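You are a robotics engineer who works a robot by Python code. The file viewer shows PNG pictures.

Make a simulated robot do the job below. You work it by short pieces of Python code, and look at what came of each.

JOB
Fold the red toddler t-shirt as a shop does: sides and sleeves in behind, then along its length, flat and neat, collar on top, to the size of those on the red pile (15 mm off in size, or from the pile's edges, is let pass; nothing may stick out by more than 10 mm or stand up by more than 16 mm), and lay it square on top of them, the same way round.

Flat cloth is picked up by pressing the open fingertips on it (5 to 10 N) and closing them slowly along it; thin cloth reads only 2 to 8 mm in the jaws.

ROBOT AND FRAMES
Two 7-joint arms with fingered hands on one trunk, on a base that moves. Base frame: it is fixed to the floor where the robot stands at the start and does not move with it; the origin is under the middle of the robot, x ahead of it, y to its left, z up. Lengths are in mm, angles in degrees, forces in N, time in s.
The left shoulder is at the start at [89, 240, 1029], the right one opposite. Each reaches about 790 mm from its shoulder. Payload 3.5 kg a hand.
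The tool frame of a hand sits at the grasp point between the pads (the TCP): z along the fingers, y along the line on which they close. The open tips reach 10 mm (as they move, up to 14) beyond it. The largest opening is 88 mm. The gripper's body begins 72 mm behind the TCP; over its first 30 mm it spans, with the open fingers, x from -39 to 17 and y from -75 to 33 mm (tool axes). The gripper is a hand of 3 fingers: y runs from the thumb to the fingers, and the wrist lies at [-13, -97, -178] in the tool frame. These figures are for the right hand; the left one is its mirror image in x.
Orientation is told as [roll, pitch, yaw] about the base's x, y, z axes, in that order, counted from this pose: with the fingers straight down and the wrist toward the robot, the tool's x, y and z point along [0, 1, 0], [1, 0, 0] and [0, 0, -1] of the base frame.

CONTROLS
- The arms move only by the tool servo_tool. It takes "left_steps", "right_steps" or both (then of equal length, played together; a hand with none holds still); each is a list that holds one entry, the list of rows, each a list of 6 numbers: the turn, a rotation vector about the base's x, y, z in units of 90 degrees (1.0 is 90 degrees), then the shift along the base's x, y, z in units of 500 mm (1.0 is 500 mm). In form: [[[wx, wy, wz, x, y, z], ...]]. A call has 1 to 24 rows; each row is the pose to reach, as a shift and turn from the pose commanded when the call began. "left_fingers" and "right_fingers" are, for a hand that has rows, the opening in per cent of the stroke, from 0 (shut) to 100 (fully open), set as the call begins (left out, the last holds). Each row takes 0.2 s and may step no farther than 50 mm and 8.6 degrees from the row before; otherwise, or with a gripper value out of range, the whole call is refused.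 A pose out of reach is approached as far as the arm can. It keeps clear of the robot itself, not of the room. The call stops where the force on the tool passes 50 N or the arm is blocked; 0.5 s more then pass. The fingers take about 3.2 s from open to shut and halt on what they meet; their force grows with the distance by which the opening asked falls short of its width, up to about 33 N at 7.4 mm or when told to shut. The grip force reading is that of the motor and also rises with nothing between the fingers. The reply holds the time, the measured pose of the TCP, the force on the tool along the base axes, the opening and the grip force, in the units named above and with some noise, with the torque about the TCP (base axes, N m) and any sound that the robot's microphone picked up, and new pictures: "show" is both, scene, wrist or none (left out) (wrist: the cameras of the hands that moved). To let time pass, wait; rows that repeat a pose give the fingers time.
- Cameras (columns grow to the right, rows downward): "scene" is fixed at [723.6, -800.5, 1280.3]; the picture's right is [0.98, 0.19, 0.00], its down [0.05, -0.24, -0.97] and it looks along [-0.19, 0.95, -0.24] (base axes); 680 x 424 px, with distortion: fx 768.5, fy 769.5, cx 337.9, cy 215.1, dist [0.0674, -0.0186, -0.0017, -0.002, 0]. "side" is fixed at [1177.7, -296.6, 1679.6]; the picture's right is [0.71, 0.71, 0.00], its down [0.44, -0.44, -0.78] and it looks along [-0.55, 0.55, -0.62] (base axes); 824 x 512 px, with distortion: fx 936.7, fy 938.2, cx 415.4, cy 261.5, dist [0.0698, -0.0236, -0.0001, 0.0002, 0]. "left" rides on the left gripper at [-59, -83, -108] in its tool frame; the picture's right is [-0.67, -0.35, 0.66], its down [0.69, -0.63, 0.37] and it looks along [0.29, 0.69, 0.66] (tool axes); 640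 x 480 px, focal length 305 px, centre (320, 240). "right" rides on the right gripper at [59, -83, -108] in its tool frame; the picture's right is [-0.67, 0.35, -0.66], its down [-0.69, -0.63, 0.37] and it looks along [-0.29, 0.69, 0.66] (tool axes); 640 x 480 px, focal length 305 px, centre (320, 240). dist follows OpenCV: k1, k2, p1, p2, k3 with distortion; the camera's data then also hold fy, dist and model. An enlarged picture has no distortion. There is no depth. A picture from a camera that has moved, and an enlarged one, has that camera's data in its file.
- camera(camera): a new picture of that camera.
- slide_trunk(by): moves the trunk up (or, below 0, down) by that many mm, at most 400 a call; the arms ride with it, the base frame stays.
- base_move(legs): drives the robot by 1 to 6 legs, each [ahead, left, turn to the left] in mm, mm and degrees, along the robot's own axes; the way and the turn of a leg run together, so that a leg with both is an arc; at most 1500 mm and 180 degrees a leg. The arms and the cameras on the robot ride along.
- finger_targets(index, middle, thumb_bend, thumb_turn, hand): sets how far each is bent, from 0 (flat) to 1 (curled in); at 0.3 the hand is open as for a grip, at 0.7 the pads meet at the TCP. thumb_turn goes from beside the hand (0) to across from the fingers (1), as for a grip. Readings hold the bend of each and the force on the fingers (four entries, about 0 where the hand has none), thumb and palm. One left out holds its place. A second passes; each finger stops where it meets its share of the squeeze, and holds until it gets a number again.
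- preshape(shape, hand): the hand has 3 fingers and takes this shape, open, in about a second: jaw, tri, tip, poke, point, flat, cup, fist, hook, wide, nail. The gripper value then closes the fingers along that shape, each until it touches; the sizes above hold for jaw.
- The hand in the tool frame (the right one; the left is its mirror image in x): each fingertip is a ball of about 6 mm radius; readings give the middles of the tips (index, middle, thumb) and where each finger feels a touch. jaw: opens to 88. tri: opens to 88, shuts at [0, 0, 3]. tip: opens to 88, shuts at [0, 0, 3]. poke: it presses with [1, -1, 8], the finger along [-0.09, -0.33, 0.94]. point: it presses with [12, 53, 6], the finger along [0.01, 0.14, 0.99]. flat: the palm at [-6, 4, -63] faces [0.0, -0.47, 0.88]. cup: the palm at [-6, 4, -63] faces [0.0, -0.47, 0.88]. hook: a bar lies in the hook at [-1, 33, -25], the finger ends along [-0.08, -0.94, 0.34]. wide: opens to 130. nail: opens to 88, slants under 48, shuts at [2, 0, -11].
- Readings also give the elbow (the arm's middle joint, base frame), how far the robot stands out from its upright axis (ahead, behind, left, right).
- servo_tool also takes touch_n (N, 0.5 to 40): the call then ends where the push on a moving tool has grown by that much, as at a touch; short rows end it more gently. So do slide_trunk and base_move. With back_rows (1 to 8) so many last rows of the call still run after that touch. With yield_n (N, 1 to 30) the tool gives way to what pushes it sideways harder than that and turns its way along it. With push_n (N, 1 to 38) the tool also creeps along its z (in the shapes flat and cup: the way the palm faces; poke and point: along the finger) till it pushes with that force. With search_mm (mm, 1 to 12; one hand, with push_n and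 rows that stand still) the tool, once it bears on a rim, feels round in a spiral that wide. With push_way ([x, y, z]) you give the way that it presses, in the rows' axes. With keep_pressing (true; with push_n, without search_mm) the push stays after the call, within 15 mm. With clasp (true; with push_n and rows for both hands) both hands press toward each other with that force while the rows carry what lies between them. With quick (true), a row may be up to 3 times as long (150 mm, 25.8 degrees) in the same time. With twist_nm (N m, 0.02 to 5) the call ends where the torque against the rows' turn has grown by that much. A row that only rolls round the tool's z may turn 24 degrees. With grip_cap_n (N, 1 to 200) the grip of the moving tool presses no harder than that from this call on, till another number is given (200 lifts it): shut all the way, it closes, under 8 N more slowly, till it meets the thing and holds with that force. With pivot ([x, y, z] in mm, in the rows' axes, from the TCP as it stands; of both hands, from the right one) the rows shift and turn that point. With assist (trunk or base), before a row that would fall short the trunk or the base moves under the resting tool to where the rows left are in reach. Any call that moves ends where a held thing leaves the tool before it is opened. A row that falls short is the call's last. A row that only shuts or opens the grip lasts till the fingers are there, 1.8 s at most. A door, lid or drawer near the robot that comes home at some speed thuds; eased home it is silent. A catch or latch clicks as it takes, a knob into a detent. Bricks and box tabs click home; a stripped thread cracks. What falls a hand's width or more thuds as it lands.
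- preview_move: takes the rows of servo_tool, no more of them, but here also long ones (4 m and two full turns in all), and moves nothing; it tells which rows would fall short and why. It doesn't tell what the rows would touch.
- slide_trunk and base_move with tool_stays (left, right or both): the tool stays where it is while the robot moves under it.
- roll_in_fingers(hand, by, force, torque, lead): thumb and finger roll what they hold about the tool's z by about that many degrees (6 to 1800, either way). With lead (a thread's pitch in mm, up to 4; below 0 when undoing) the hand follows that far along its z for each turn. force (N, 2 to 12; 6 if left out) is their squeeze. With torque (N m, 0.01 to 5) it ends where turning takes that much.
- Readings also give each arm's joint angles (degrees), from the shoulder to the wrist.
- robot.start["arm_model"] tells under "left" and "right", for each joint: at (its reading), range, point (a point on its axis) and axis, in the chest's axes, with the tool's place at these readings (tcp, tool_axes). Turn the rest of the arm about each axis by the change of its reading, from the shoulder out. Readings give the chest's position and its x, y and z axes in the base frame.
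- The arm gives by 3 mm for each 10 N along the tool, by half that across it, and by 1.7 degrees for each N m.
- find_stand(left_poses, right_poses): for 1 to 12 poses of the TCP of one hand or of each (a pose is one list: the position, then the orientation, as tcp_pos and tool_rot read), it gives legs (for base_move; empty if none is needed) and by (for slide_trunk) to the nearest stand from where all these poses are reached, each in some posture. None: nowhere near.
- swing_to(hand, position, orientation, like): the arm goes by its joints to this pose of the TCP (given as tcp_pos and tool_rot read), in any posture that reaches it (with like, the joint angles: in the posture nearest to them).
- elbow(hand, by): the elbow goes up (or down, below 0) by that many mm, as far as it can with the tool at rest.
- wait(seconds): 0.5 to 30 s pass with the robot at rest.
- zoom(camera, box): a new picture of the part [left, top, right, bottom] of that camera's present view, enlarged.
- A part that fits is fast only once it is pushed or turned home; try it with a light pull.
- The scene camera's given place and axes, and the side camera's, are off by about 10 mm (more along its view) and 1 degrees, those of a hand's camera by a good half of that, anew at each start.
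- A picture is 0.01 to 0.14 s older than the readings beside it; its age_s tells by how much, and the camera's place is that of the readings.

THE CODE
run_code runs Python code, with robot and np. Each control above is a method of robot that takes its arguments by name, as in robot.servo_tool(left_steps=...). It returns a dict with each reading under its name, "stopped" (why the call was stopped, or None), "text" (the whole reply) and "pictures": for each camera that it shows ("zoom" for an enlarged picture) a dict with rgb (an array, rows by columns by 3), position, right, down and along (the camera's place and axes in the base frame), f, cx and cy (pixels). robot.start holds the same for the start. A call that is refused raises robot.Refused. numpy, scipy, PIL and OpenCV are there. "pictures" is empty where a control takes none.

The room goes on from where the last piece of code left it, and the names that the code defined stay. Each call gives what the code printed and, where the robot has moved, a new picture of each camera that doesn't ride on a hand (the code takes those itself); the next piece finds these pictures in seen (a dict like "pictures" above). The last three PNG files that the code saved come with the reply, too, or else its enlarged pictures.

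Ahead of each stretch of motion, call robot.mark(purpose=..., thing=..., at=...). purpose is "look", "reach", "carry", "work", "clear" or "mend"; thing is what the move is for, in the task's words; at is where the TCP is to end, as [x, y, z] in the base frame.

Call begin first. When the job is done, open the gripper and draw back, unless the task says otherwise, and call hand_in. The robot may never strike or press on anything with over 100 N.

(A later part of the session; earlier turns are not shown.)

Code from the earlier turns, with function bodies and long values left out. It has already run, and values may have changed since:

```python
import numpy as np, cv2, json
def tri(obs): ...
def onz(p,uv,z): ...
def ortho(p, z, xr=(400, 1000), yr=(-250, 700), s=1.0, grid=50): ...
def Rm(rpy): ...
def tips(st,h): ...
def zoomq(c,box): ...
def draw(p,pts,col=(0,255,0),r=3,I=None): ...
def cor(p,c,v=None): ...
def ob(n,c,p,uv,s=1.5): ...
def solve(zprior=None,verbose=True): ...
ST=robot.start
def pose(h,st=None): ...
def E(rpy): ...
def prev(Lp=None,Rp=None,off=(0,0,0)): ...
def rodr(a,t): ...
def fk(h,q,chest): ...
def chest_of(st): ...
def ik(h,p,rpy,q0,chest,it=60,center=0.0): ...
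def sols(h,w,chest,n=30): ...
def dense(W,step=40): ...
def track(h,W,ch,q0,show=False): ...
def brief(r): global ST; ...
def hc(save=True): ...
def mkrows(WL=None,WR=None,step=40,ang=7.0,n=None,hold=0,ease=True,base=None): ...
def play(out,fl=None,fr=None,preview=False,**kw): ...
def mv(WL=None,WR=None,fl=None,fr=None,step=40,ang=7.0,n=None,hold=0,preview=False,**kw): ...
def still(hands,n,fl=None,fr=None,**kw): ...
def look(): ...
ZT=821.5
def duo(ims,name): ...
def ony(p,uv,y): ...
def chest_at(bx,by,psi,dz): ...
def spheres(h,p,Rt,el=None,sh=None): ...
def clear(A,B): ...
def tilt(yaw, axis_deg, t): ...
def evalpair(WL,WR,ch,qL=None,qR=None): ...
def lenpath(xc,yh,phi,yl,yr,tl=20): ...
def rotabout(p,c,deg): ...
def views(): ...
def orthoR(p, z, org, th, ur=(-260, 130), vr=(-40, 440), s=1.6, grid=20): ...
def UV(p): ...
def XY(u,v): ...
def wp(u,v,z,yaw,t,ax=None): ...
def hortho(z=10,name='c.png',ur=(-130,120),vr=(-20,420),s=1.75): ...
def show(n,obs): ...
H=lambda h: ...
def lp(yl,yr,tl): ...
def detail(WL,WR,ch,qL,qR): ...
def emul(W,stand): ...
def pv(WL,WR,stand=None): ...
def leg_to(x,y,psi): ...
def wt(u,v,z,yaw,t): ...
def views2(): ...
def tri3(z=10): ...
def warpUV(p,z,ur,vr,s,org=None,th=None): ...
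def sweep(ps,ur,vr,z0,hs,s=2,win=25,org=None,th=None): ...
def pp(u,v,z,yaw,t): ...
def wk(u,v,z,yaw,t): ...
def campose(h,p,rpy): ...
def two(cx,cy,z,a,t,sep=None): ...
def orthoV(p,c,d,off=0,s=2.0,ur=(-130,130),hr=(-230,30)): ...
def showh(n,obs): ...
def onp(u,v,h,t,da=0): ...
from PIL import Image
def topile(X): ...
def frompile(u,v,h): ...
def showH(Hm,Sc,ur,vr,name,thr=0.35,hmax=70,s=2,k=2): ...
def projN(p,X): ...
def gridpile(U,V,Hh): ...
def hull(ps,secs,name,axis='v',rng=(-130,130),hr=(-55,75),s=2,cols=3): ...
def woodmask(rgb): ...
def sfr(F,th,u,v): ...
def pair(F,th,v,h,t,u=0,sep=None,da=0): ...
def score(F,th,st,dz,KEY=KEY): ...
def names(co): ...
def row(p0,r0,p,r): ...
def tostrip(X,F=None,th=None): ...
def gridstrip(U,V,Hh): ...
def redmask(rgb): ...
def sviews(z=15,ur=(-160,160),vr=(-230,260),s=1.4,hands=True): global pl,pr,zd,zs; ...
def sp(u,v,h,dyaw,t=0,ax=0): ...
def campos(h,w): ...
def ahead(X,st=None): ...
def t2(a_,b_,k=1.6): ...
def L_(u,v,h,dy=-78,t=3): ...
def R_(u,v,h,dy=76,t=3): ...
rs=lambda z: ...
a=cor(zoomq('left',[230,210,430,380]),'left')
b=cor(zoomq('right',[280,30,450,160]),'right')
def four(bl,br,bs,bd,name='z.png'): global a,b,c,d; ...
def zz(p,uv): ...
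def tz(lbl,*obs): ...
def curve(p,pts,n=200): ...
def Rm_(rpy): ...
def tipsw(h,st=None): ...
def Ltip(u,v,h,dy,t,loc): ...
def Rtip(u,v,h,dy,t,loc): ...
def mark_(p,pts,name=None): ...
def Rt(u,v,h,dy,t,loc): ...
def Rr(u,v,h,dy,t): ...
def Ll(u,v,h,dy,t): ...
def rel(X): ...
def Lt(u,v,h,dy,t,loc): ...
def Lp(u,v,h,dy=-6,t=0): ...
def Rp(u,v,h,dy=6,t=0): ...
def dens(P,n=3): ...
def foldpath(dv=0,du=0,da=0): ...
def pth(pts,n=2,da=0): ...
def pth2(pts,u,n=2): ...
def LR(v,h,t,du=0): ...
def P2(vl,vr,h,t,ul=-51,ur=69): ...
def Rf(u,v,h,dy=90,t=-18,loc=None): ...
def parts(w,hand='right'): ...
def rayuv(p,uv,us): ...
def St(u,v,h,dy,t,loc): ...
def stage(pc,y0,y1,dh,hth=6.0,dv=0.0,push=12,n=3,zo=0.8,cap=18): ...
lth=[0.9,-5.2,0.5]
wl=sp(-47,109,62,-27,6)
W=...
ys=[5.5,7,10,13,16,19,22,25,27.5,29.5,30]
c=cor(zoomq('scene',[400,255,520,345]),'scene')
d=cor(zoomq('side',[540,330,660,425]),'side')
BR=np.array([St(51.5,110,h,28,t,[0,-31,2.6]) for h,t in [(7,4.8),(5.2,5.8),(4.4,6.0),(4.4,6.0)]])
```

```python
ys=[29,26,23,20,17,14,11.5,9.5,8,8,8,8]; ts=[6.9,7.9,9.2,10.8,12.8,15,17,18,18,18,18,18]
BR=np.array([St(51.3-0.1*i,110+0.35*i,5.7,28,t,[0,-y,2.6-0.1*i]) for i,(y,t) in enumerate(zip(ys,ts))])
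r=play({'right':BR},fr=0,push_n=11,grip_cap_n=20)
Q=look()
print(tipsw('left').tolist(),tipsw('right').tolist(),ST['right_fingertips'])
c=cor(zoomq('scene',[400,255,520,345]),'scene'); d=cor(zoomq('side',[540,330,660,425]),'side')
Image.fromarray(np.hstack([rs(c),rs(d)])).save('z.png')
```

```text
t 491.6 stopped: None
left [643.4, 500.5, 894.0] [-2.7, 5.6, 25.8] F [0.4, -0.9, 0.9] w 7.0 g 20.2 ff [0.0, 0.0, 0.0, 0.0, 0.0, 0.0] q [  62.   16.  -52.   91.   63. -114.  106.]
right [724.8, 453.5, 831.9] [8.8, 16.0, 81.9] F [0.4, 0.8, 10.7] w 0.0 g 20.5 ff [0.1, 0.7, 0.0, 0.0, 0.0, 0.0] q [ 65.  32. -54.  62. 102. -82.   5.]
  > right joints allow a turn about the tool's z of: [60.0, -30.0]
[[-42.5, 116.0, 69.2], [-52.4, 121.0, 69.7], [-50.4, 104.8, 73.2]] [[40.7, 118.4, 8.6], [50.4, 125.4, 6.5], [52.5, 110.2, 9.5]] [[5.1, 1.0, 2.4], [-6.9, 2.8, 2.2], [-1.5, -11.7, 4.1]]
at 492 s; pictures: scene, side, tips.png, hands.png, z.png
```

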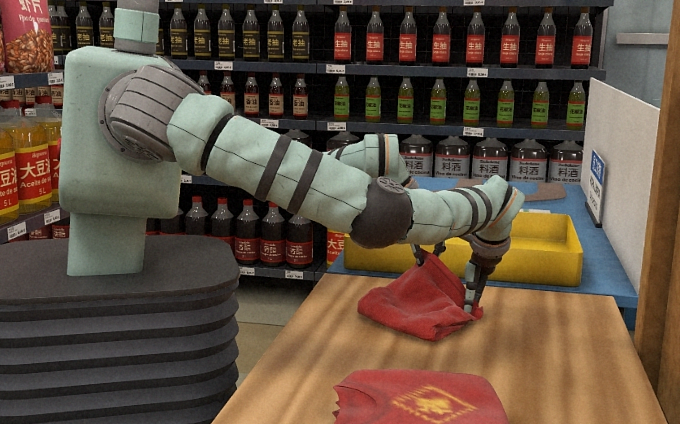

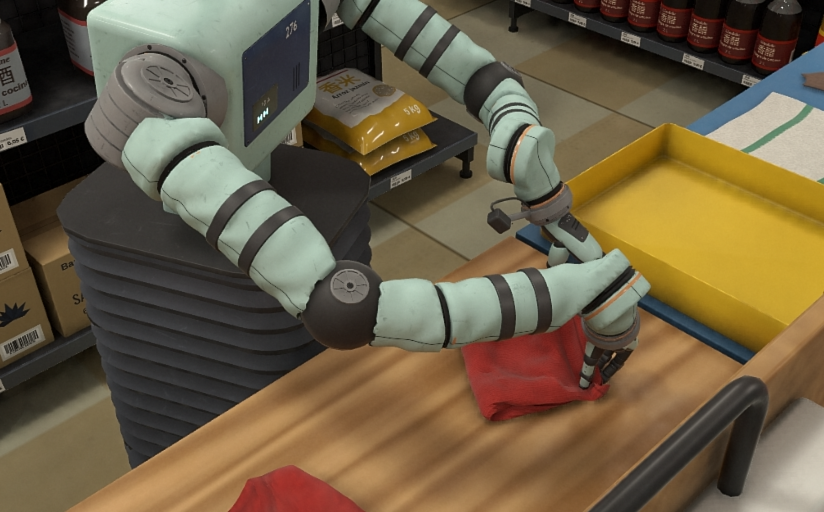

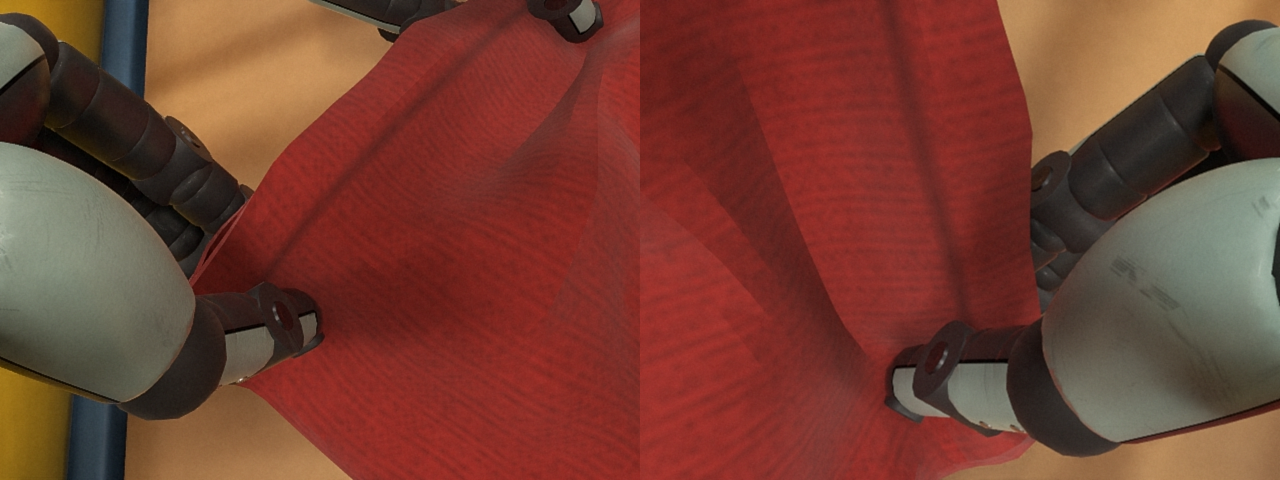

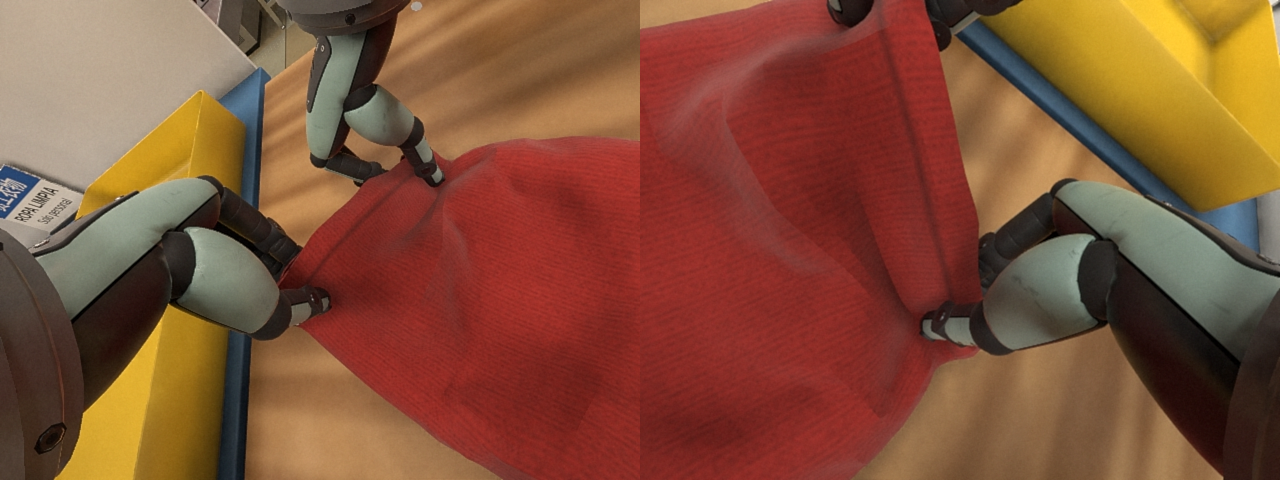

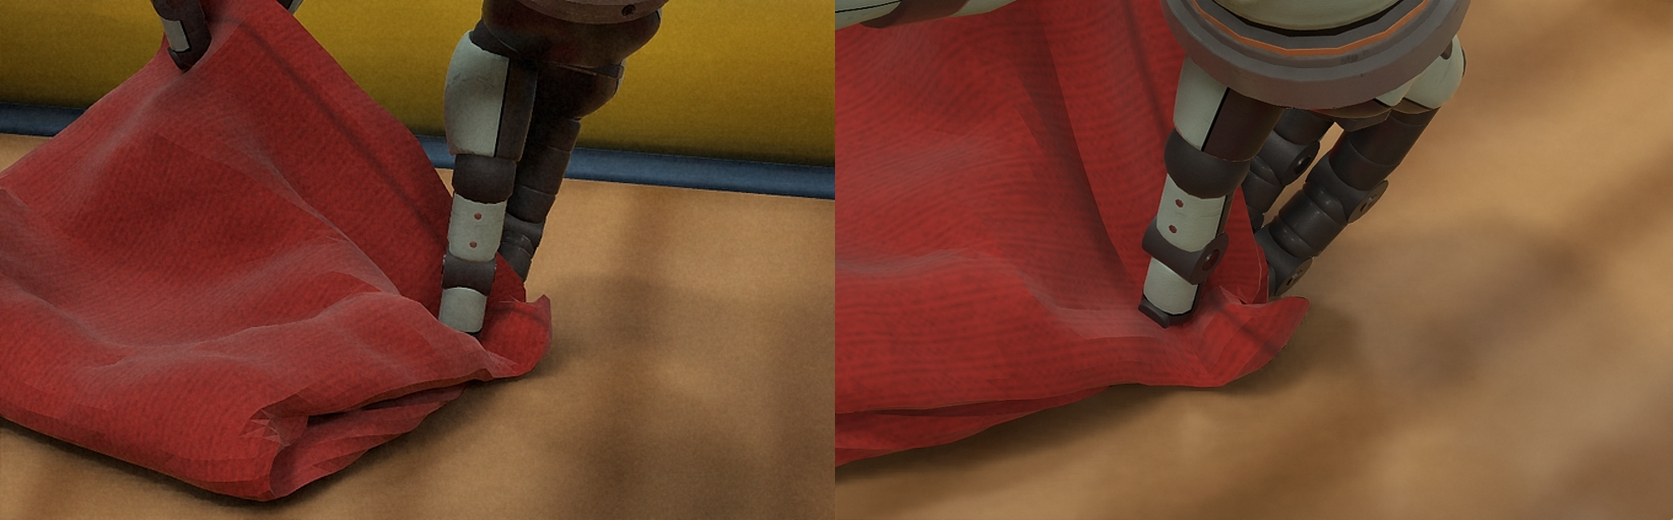

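```python
pR=tostrip(pose('right')[0]); print(pR)
robot.mark(purpose='carry',thing='folded red toddler t-shirt',at=[float(x) for x in onp(0,27,16,-30)[0][:3]])
WR=[sp(pR[0]+3,pR[1]-1,18,28,15),sp(pR[0]+13,pR[1]-7,55,25,8)]
detail([wl]*2,WR,chest_of(ST),ST['left_joint angles'],ST['right_joint angles'])
r=mv(None,WR,step=12,ang=3.5)
Q=look()
print(tipsw('left').tolist(),tipsw('right').tolist(),ST['right_fingertips'])
c=cor(zoomq('scene',[350,245,520,350]),'scene'); d=cor(zoomq('side',[500,305,660,430]),'side')
Image.fromarray(np.hstack([rs(c),rs(d)])).save('z.png')
```

```text
[ 45.6 120.6  10.4]
[644. 501. 894.] [  62.   16.  -52.   90.   63. -112.  105.] 0 39 [ 328.  245. -117.] | [ 64.  35. -53.  67. 101. -80.   6.] 0 58 | 27
[644. 501. 894.] [  62.   16.  -52.   90.   63. -112.  105.] 0 39 [ 328.  245. -117.] | [ 62.  42. -50.  80.  97. -76.  11.] 0 64 | 20
t 493.5 stopped: None
left [644.2, 500.5, 893.8] [-2.7, 5.7, 25.8] F [0.7, -0.8, 0.4] w 7.0 g 20.4 ff [0.0, 0.0, 0.0, 0.0, 0.0, 0.1] q [  62.   16.  -51.   91.   64. -114.  107.]
right [731.1, 438.8, 882.4] [3.5, 7.4, 77.6] F [0.3, 1.4, 1.1] w 0.0 g 9.0 ff [0.0, 0.0, 0.1, 0.0, 0.0, 0.0] q [ 61.  43. -50.  81.  96. -76.  12.]
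  > right joints allow a turn about the tool's z of: [70.0, -60.0]
[[-41.9, 116.5, 68.9], [-51.8, 121.5, 69.5], [-49.7, 105.3, 73.0]] [[53.1, 112.3, 56.5], [66.9, 118.8, 55.5], [65.1, 102.5, 58.3]] [[5.8, 2.9, 4.4], [-9.5, 3.0, 4.5], [-0.9, -11.2, 4.0]]
at 494 s; pictures: scene, side, tips.png, hands.png, z.png
```

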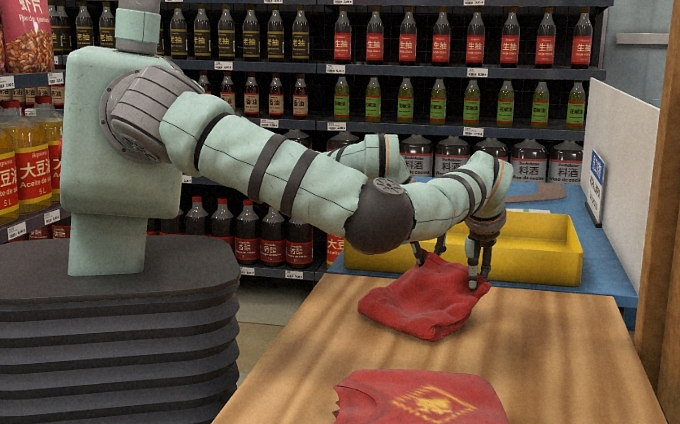

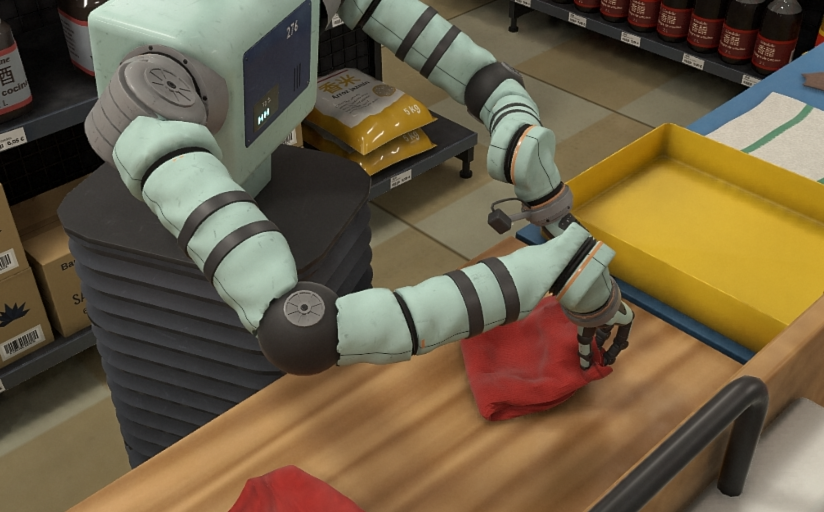

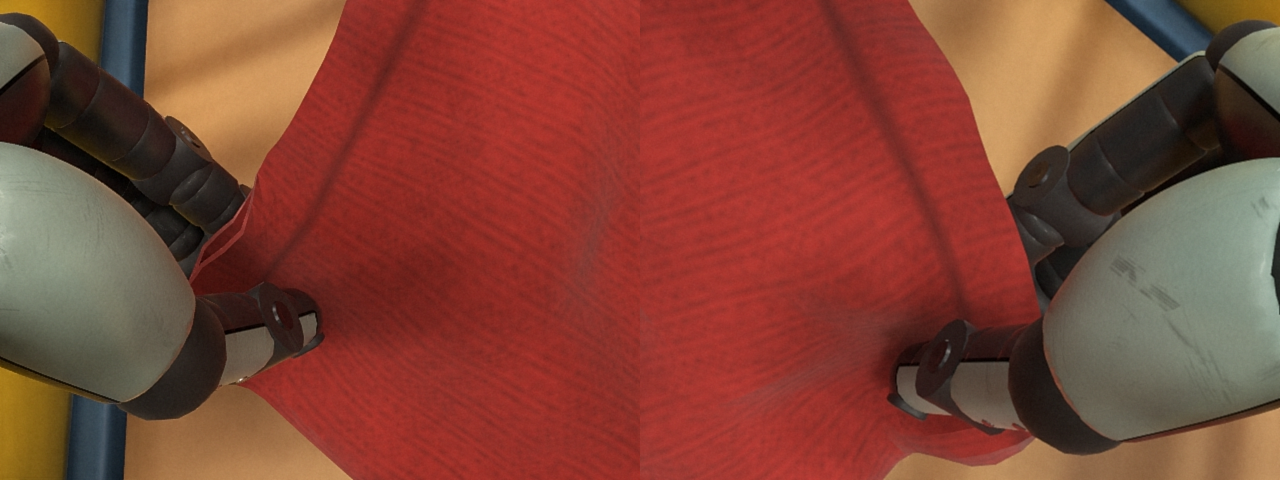

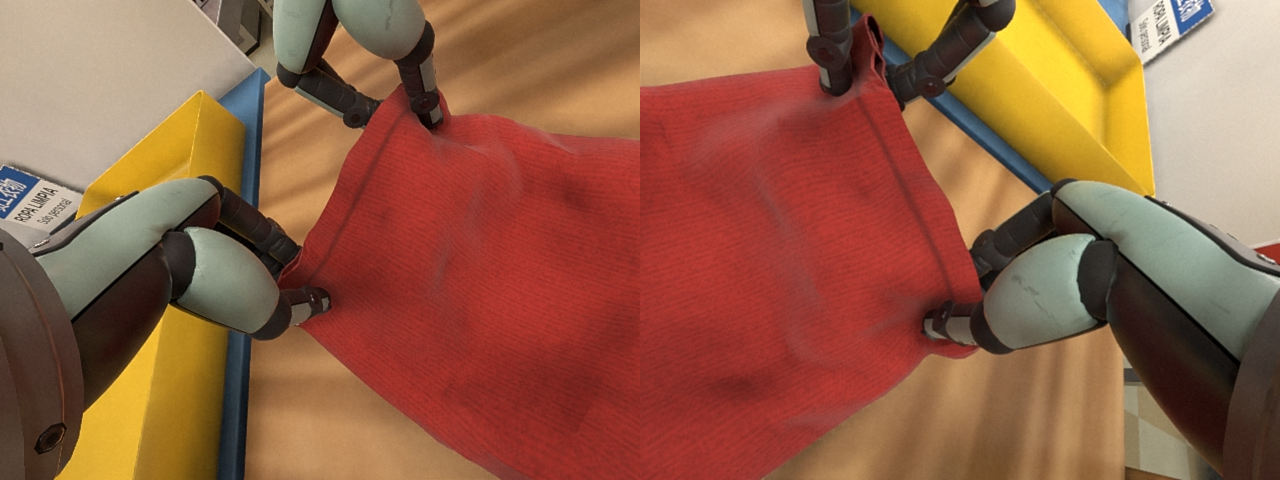

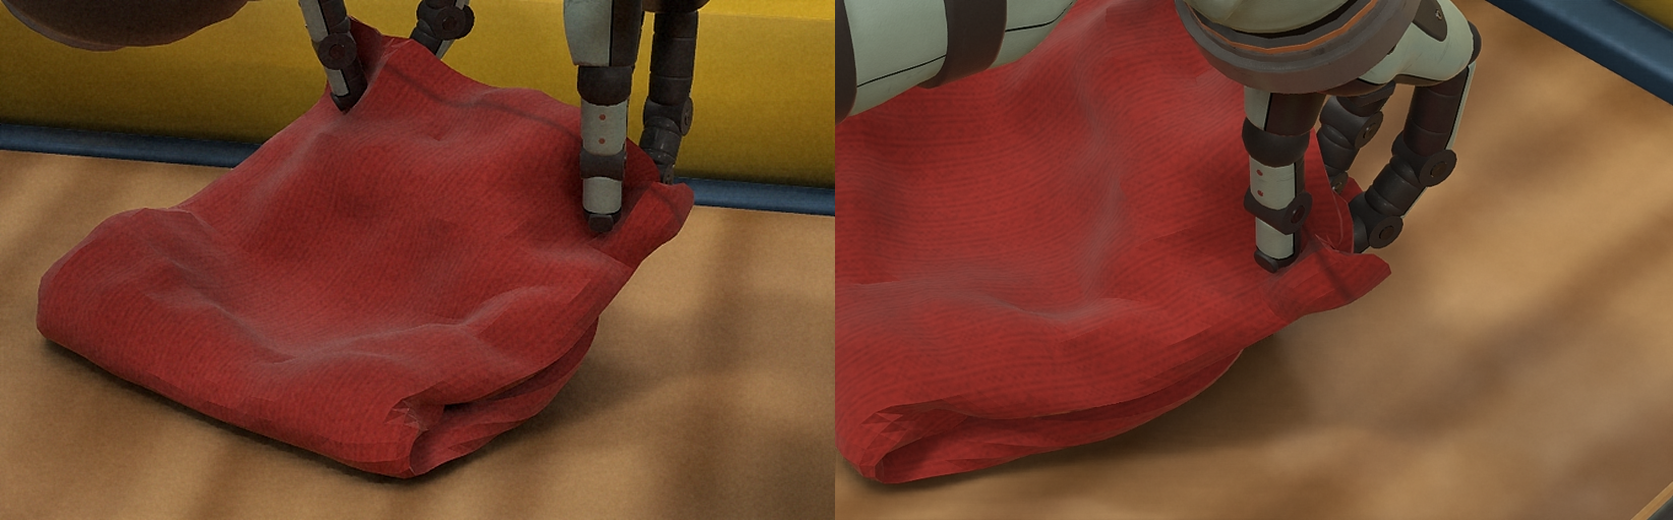

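```python
WL=[sp(-48,92,88,-27,4),sp(-49,58,122,-27,2)]; WR=[sp(63,92,86,24,4),sp(65,58,122,23,2)]
detail(WL,WR,chest_of(ST),ST['left_joint angles'],ST['right_joint angles'])
r=mv(WL,WR,step=16,ang=3.5)
Q=look()
print(tipsw('left').tolist(),tipsw('right').tolist(),ST['right_fingertips'])
c=cor(zoomq('scene',[340,215,520,350]),'scene'); d=cor(zoomq('side',[450,270,660,430]),'side')
Image.fromarray(np.hstack([rs(c),rs(d)])).save('z.png')
```

```text
[633. 488. 920.] [  63.   15.  -51.   96.   66. -122.  112.] 0 38 [ 330.  240. -113.] | [ 60.  49. -48.  92.  95. -75.  17.] 0 52 | 23
[612. 461. 954.] [  66.   13.  -52.  102.   75. -135.  125.] 0 29 [ 335.  226. -100.] | [ 58.  57. -45. 103.  97. -75.  23.] 0 41 | 24
t 495.4 stopped: None
left [612.2, 460.9, 952.8] [-0.8, 1.8, 25.4] F [0.3, -0.6, 0.0] w 7.0 g 20.2 ff [0.0, 0.0, 0.1, 0.0, 0.0, 0.0] q [  66.   13.  -52.  102.   76. -136.  125.]
right [702.1, 392.0, 952.6] [0.9, 1.9, 76.0] F [0.5, -0.6, 1.2] w 0.0 g 9.2 ff [0.1, 0.0, 0.0, 0.1, 0.0, 0.0] q [ 58.  58. -45. 104.  97. -75.  22.]
  > left joints allow a turn about the tool's z of: [180.0, -20.0]
  > right joints allow a turn about the tool's z of: [90.0, -100.0]
[[-43.2, 65.8, 128.5], [-53.0, 70.8, 129.5], [-51.1, 54.4, 131.7]] [[59.8, 58.7, 126.1], [71.8, 65.2, 125.7], [70.9, 49.9, 126.9]] [[4.3, 2.9, 5.0], [-9.3, 4.1, 5.1], [-2.3, -9.6, 4.5]]
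at 496 s; pictures: scene, side, tips.png, hands.png, z.png
```

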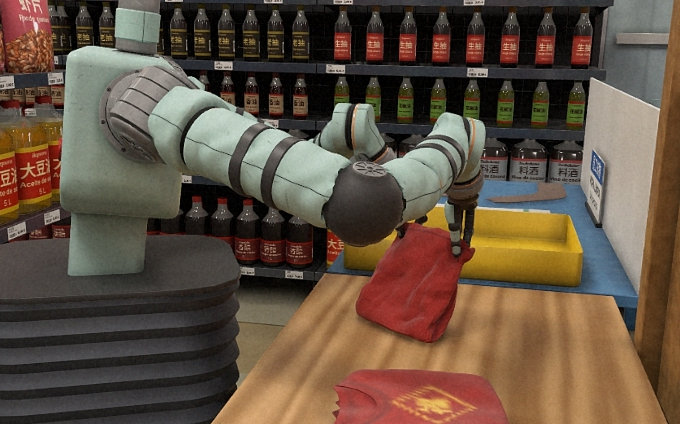

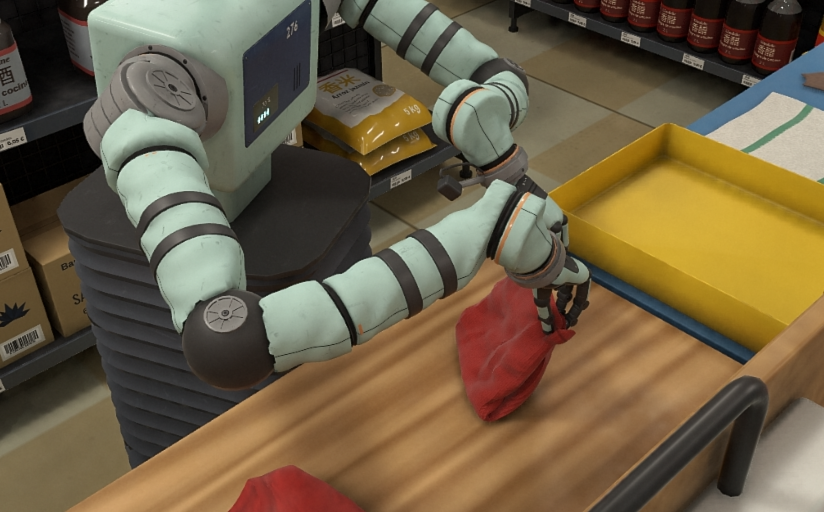

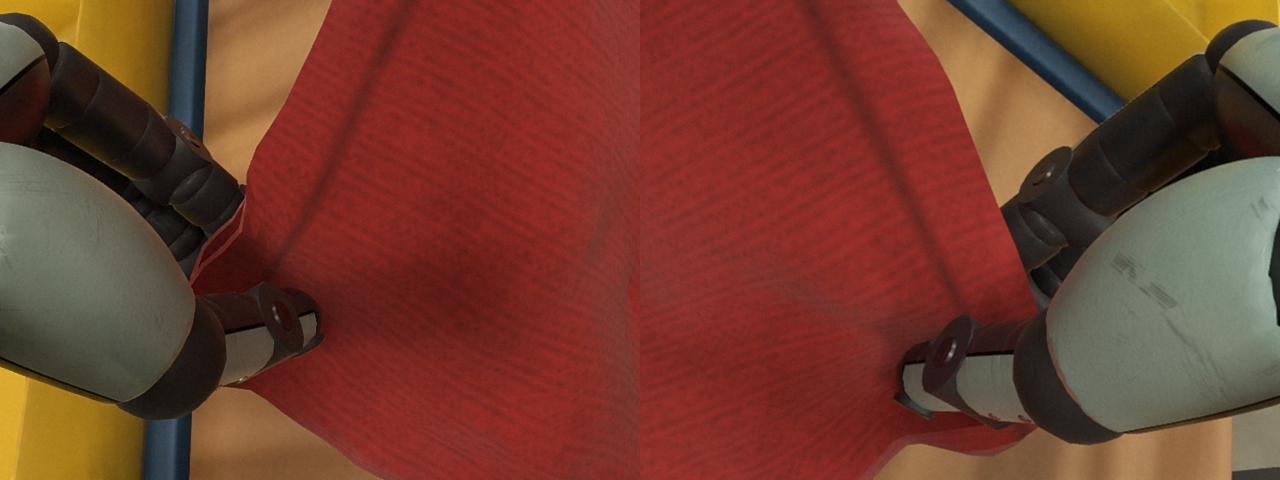

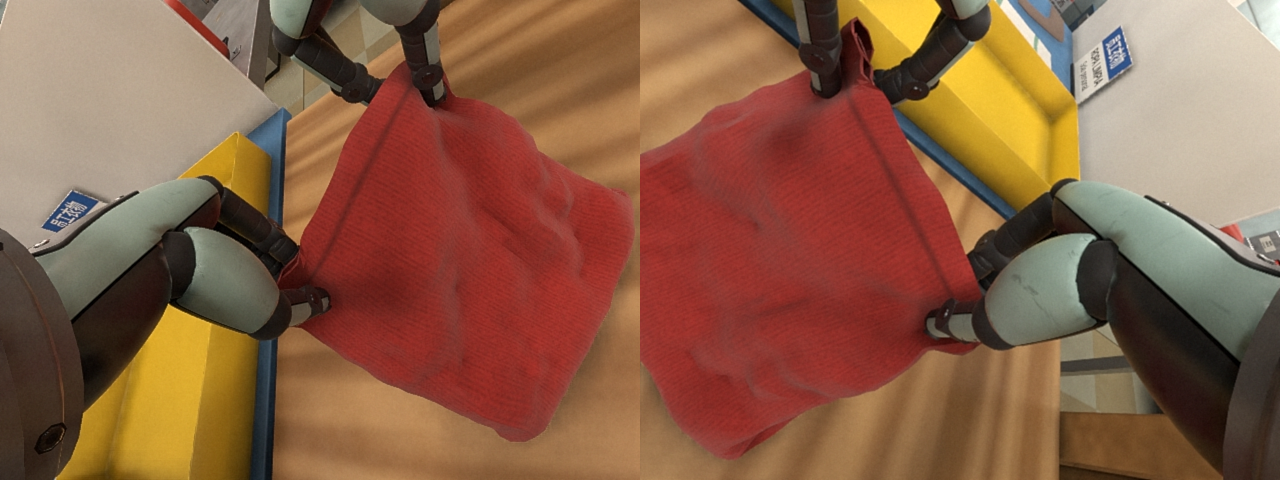

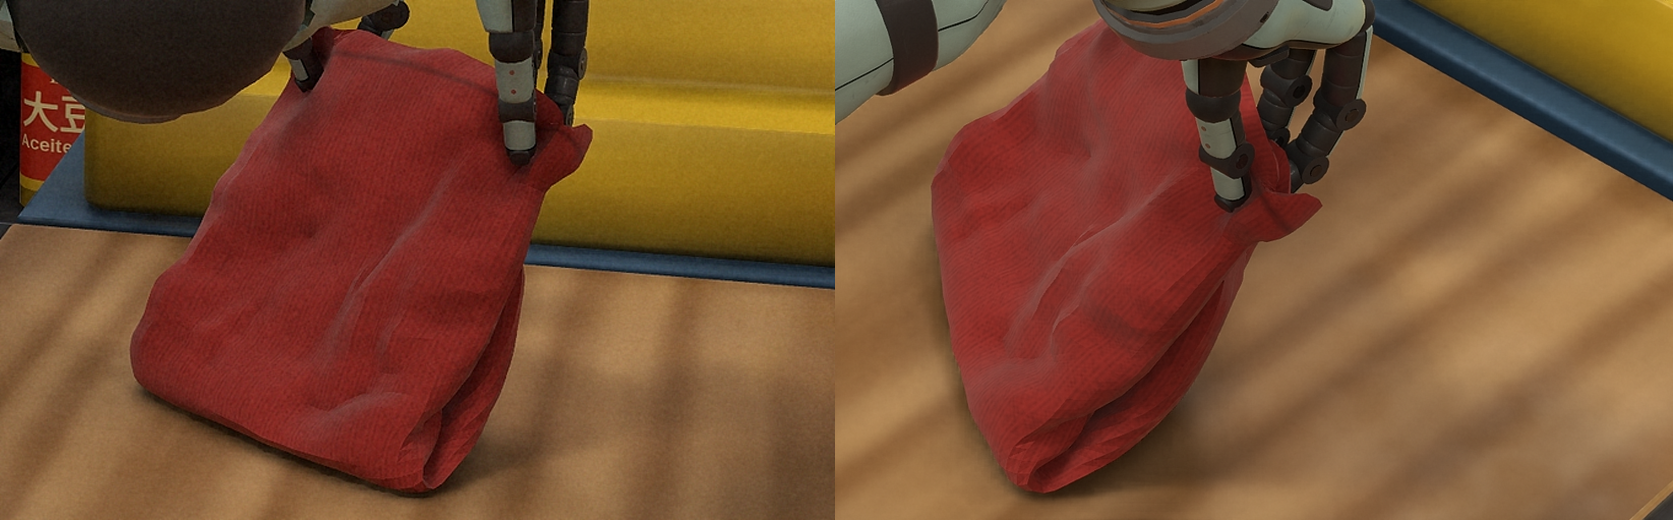

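```python
WL=[sp(-49,22,148,-27,0),sp(-49,2,190,-27,0)]; WR=[sp(65.5,22,148,23,0),sp(65.5,2,190,23,0)]
detail(WL,WR,chest_of(ST),ST['left_joint angles'],ST['right_joint angles'])
r=mv(WL,WR,step=18,ang=3.5)
if not r['stopped']:
    r=robot.slide_trunk(by=41);brief(r)
Q=look()
c=cor(zoomq('scene',[320,150,500,330]),'scene'); d=cor(zoomq('side',[430,200,660,400]),'side')
Image.fromarray(np.hstack([rs(c),rs(d)])).save('z.png')
```

```text
[590. 433. 980.] [  79.   17.  -63.  106.   89. -136.  141.] 0 28 [354. 222. -31.] | [ 55.  65. -42. 113.  98. -74.  26.] 0 31 | 24
[ 578.  417. 1022.] [  92.   19.  -67.  108.  100. -133.  148.] 0 24 [357. 213.  38.] | [ 58.  70. -39. 117. 105. -77.  28.] 0 27 | 24
t 497.4 stopped: None
left [577.9, 416.8, 1022.0] [-0.1, -0.1, 25.5] F [0.7, -1.0, 0.1] w 4.2 g 20.0 ff [0.0, 0.0, 0.0, 0.1, 0.1, 0.0] q [  89.   18.  -64.  108.  101. -138.  150.]
right [669.0, 347.4, 1021.5] [-0.1, -0.1, 75.4] F [0.7, 0.3, 0.9] w 0.0 g 9.2 ff [0.1, 0.0, 0.0, 0.1, 0.0, 0.0] q [ 58.  71. -39. 118. 105. -76.  29.]
  > left joints allow a turn about the tool's z of: [170.0, -40.0]
  > right joints allow a turn about the tool's z of: [90.0, -80.0]
t 498.6 stopped: None
left [579.0, 417.2, 1062.4] [-0.1, 0.0, 25.5] F [0.6, -1.5, 0.4] w 3.8 g 20.3 ff [0.0, 0.1, 0.0, 0.0, 0.0, 0.1] q [113.  24. -90. 106.  98. -96. 140.]
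right [670.1, 347.2, 1061.7] [-0.1, -0.2, 75.4] F [0.5, 0.8, 0.0] w 0.0 g 8.4 ff [0.0, 0.1, 0.0, 0.0, 0.0, 0.0] q [ 62.  72. -48. 116. 105. -70.  25.]
at 500 s; pictures: scene, side, tips.png, hands.png, z.png
```

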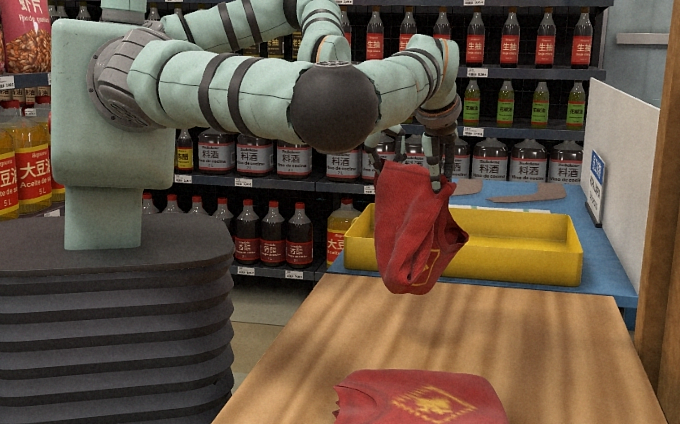

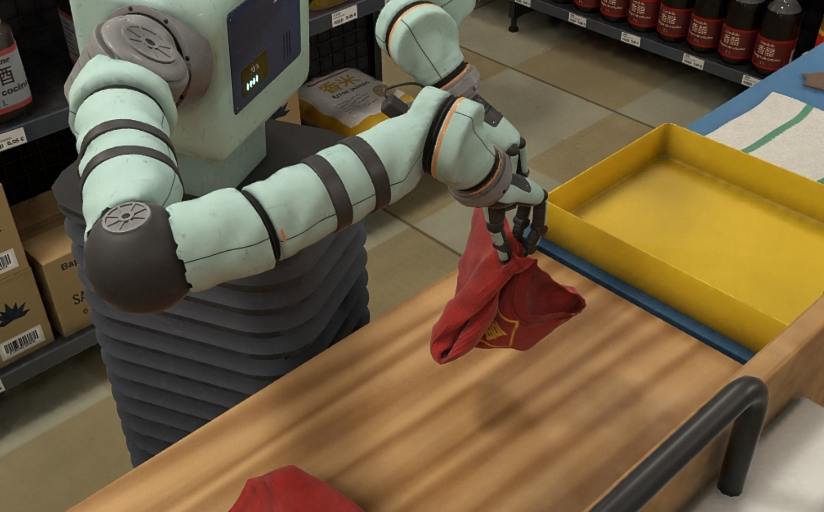

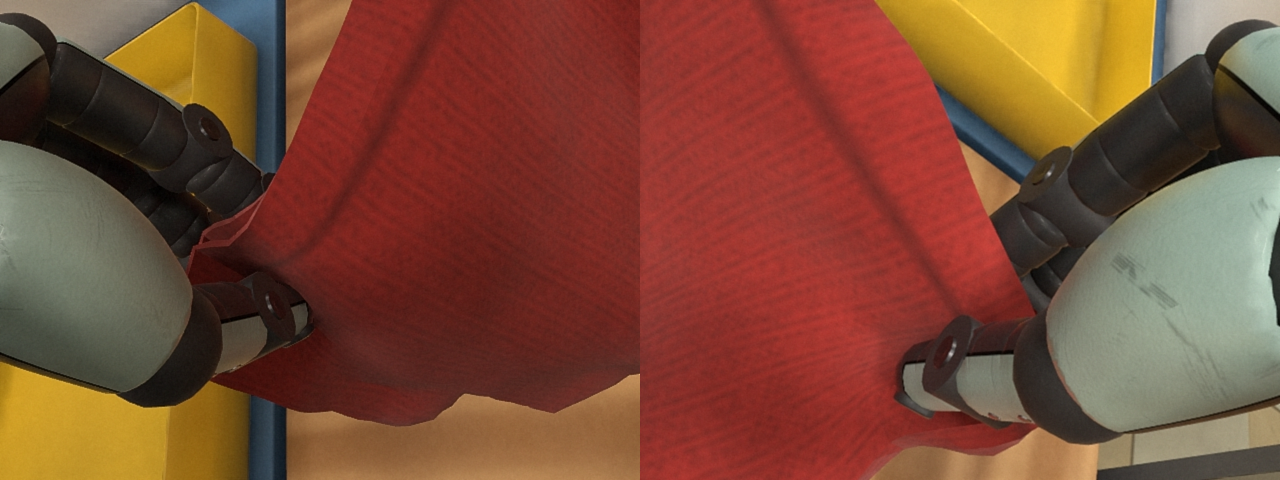

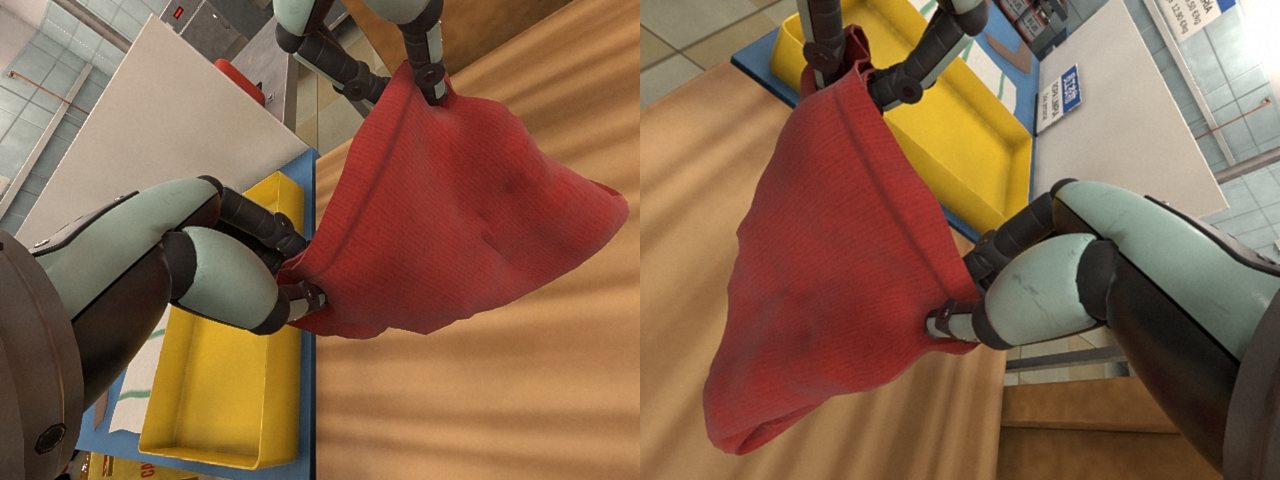

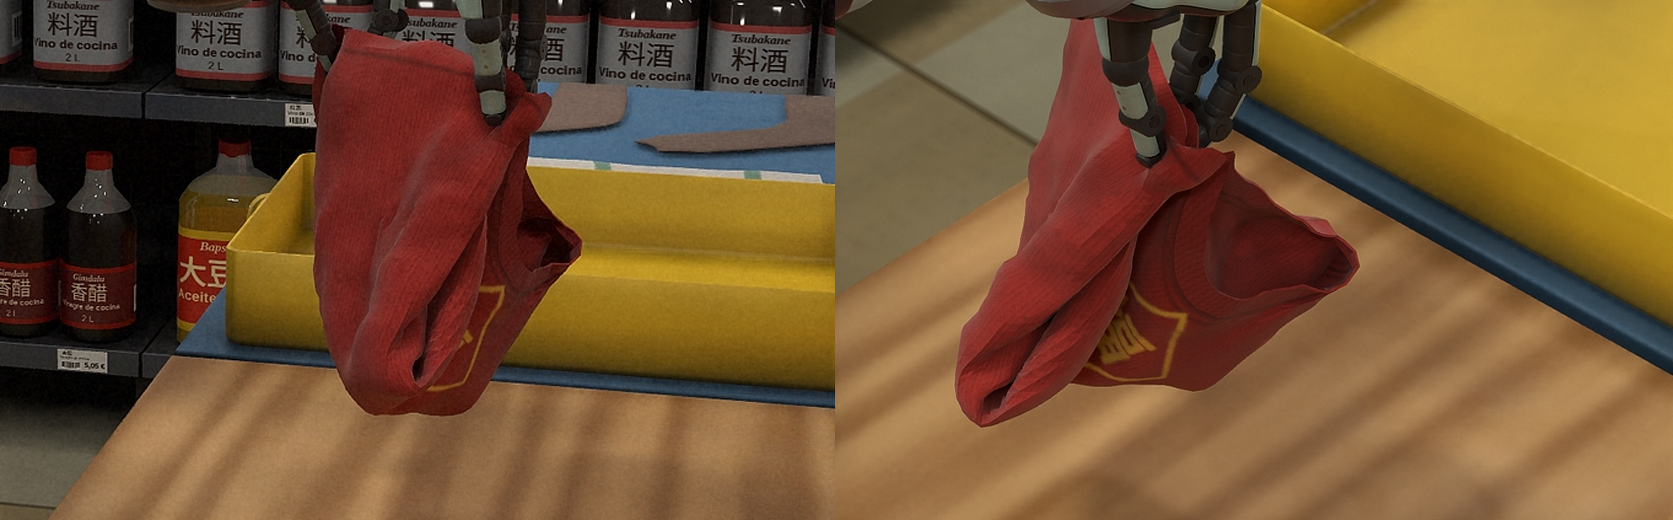

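```python
four([260,40,640,360],[40,10,360,470],[360,150,480,305],[420,190,600,380])
```

```text
at 503 s; pictures: z.png
```

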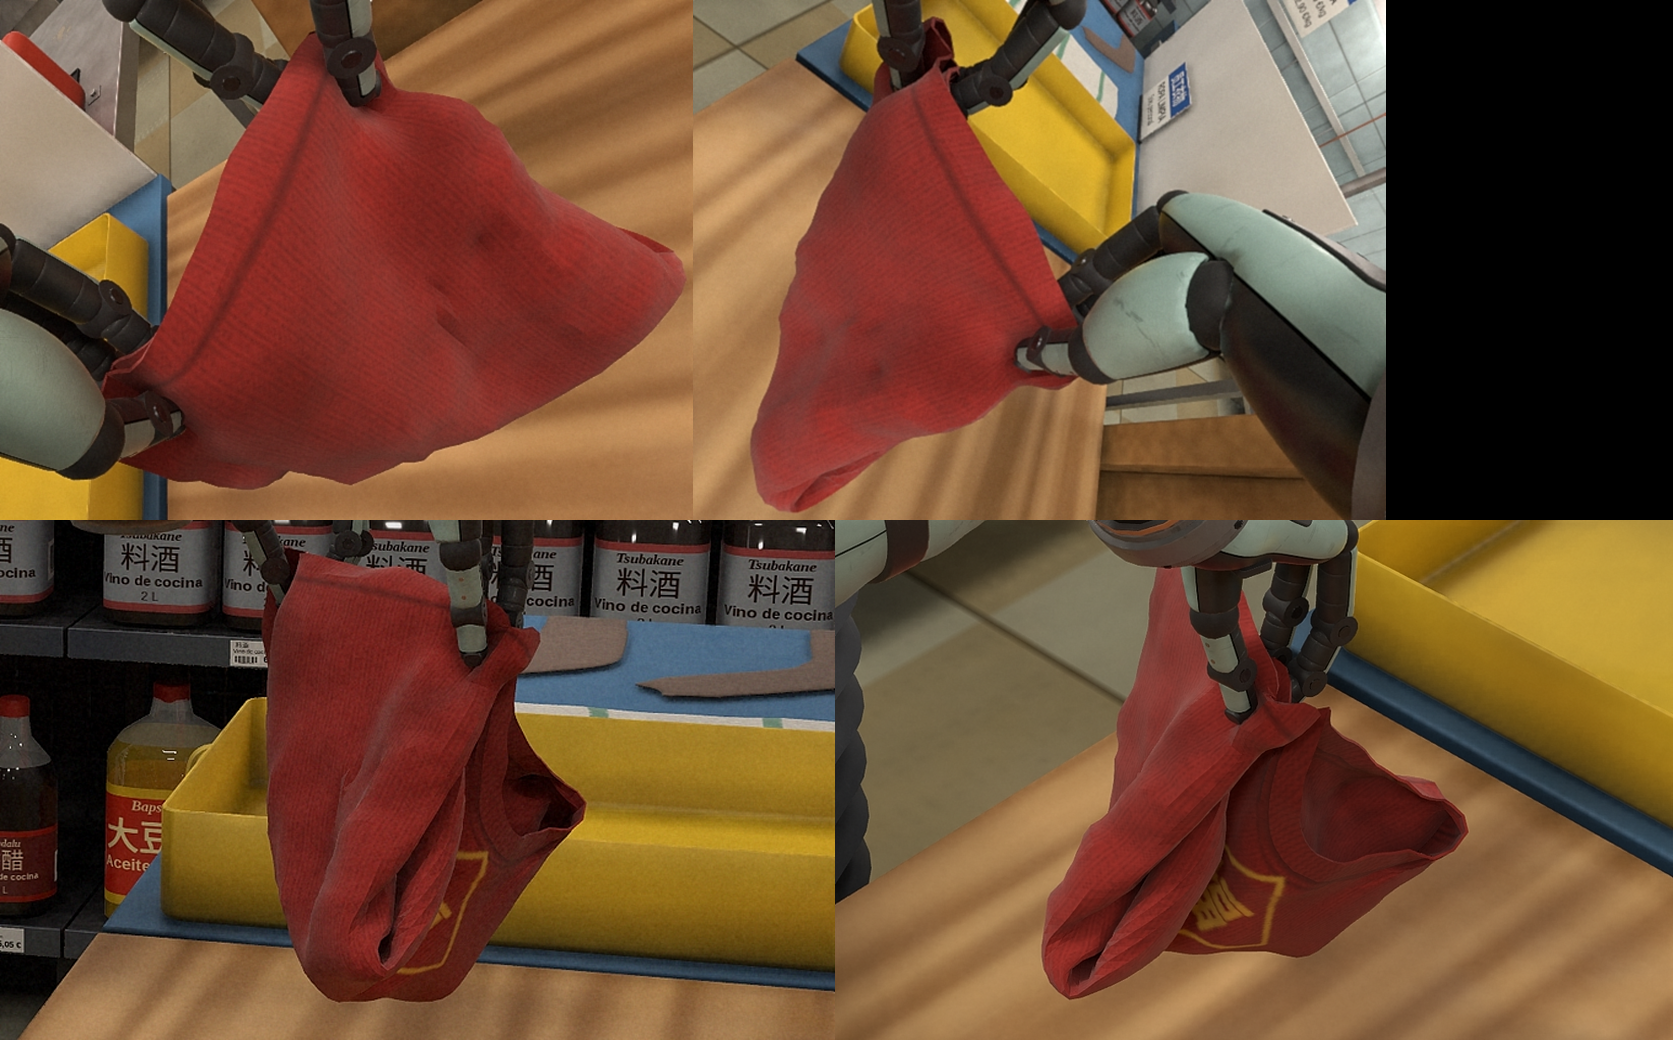

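```python
tz('L neck',(c,(585,287)),(d,(1467-835,312)))
tz('R fold corner',(a,(683,275)),(b,(790-693,508)),(d,(1068-835,476)))
tz('R neck',(c,(514,180)),(d,(1328-835,192)))
tz('front collar low',(c,(525,325)),(d,(1345-835,342)))
tz('bottom far',(c,(450,475)),(d,(1315-835,435)))
print(tostrip(pose('left')[0]),tostrip(pose('right')[0]))
```

```text
L neck [ 54.7 100.1 143.9] [1.4, 1.4]
R fold corner [ 86.4 -78.9 101.7] [3.2, 2.2, 1.9]
R neck [ 54.5  37.2 209.4] [6.6, 6.6]
front collar low [ 60.8  46.6 136.7] [3.0, 3.0]
bottom far [21.2 47.2 49.8] [0.1, 0.1]
[-48.2   3.2 240.9] [ 66.7   2.9 240.2]
at 503 s; pictures: none, as the robot has not moved
```

```python
SEPH=115.; DYL,DYR=-27,23
def duo_pose(cx,cy,z,dirn,t,dzl=0,sep=None,tax=None):
    sep=SEPH if sep is None else sep; tax=dirn if tax is None else tax
    n=np.array([np.sin(np.radians(dirn)),-np.cos(np.radians(dirn))]); c_=np.array([cx,cy])
    return list(c_-n*sep/2)+[z+dzl]+tilt(dirn+DYL,tax,t), list(c_+n*sep/2)+[z]+tilt(dirn+DYR,tax,t)
def laypath(X,Y,ph,tw=38,tend=-15):
    f=np.array([np.cos(np.radians(ph)),np.sin(np.radians(ph))]); l=np.array([-f[1],f[0]]); out=[]
    for s,lat,h,k,t in [(195,36,235,1,0),(195,36,180,1,0),(150,24,158,0.65,-3),(95,10,125,0.3,-7),(40,2,75,0.08,-12),(0,0,28,0,tend)]:
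        c_=np.array([X,Y])+s*f+lat*l; out.append(duo_pose(*c_,ZT+h,ph+k*tw,t))
    return [o[0] for o in out],[o[1] for o in out]
res=[]
for X in (440,470,500):
  for Y in (-60,-20,20):
    for ph in (-15,-5,5):
        e=evalpair(*laypath(X,Y,ph),chest_at(0,0,0,181)); res.append((e[1],e[0],e[2],X,Y,ph))
res.sort(reverse=True); print(res[:15])
print(ST['chest position'],chest_at(*ST['robot x, y, heading'],181)[0])
```

```text
[(33, 0, 25, 440, 20, -15), (28, 0, 25, 440, -20, -15), (26, 0, 25, 440, -60, -5), (25, 0, 25, 440, -60, -15), (24, 0, 25, 470, -60, -15), (23, 0, 25, 440, -20, -5), (22, 69, 25, 470, 20, 5), (19, 48, 25, 470, -60, 5), (18, 31, 25, 470, -20, -5), (18, 24, 25, 440, -20, 5), (18, 15, 25, 440, -60, 5), (18, 0, 25, 470, -20, -15), (17, 88, 25, 500, -20, 5), (17, 80, 25, 500, -60, 5), (17, 58, 25, 500, -60, -5)]
[165.6, 311.7, 1214.6] [ 158.98934777  311.40334421 1217.        ]
at 503 s; pictures: none, as the robot has not moved
```

```python
robot.mark(purpose='mend',thing='red toddler t-shirt, lay it out collar side up after the left shoulder slipped',at=[560,415,850])
r=robot.base_move(legs=[leg_to(171,174,25.1)],tool_stays='both');brief(r)
print(ST['robot x, y, heading'])
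WL,WR=laypath(570,360,13,39.6)
detail(WL,WR,chest_of(ST),ST['left_joint angles'],ST['right_joint angles'])
c=cor(zoomq('scene',[340,150,520,330]),'scene'); d=cor(zoomq('side',[400,190,640,400]),'side')
Image.fromarray(np.hstack([rs(c),rs(d)])).save('z.png')
```

```text
t 506.6 stopped: None
left [577.9, 417.3, 1063.2] [-0.2, -0.1, 25.4] F [0.4, -1.6, -0.3] w 3.8 g 20.5 ff [0.0, 0.1, 0.0, 0.0, 0.0, 0.0] q [105.  48. -90. 116.  89. -90. 125.]
right [668.7, 348.0, 1062.8] [-0.2, -0.2, 75.3] F [-1.3, -0.2, 0.7] w 0.0 g 9.1 ff [0.0, 0.1, 0.0, 0.0, 0.0, 0.1] q [ 76.  48. -57.  99.  96. -75.  37.]
[171.6, 177.9, 25.3]
[ 706.  474. 1056.] [ 98.  37. -86.  79.  88. -78.  93.] 0 60 [346. 290.  86.] | [ 85.  26. -53.  44. 105. -75.  -1.] 0 42 | 25
[ 706.  474. 1002.] [ 93.  34. -88.  78.  81. -73.  95.] 0 57 [352. 286.  56.] | [ 80.  24. -53.  43. 102. -69.  -5.] 0 41 | 25
[675. 462. 980.] [ 89.  40. -89.  90.  70. -65.  89.] 0 54 [344. 322.  46.] | [ 72.  39. -63.  80.  80. -61.  37.] 0 62 | 25
[636. 443. 946.] [ 84.  45. -90. 102.  55. -57.  85.] 0 42 [334. 353.  24.] | [ 65.  44. -66. 103.  56. -74.  77.] 0 41 | 25
[593. 426. 896.] [ 74.  47. -92. 110.  34. -55.  88.] 0 34 [320. 377. -21.] | [ 54.  40. -70. 114.  39. -91. 100.] 0 30 | 25
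[557. 416. 850.] [ 64.  47. -92. 112.  18. -55.  91.] 0 32 [301. 391. -67.] | [ 46.  35. -75. 115.  27. -98. 109.] 0 29 | 25
at 507 s; pictures: scene, side, z.png
```

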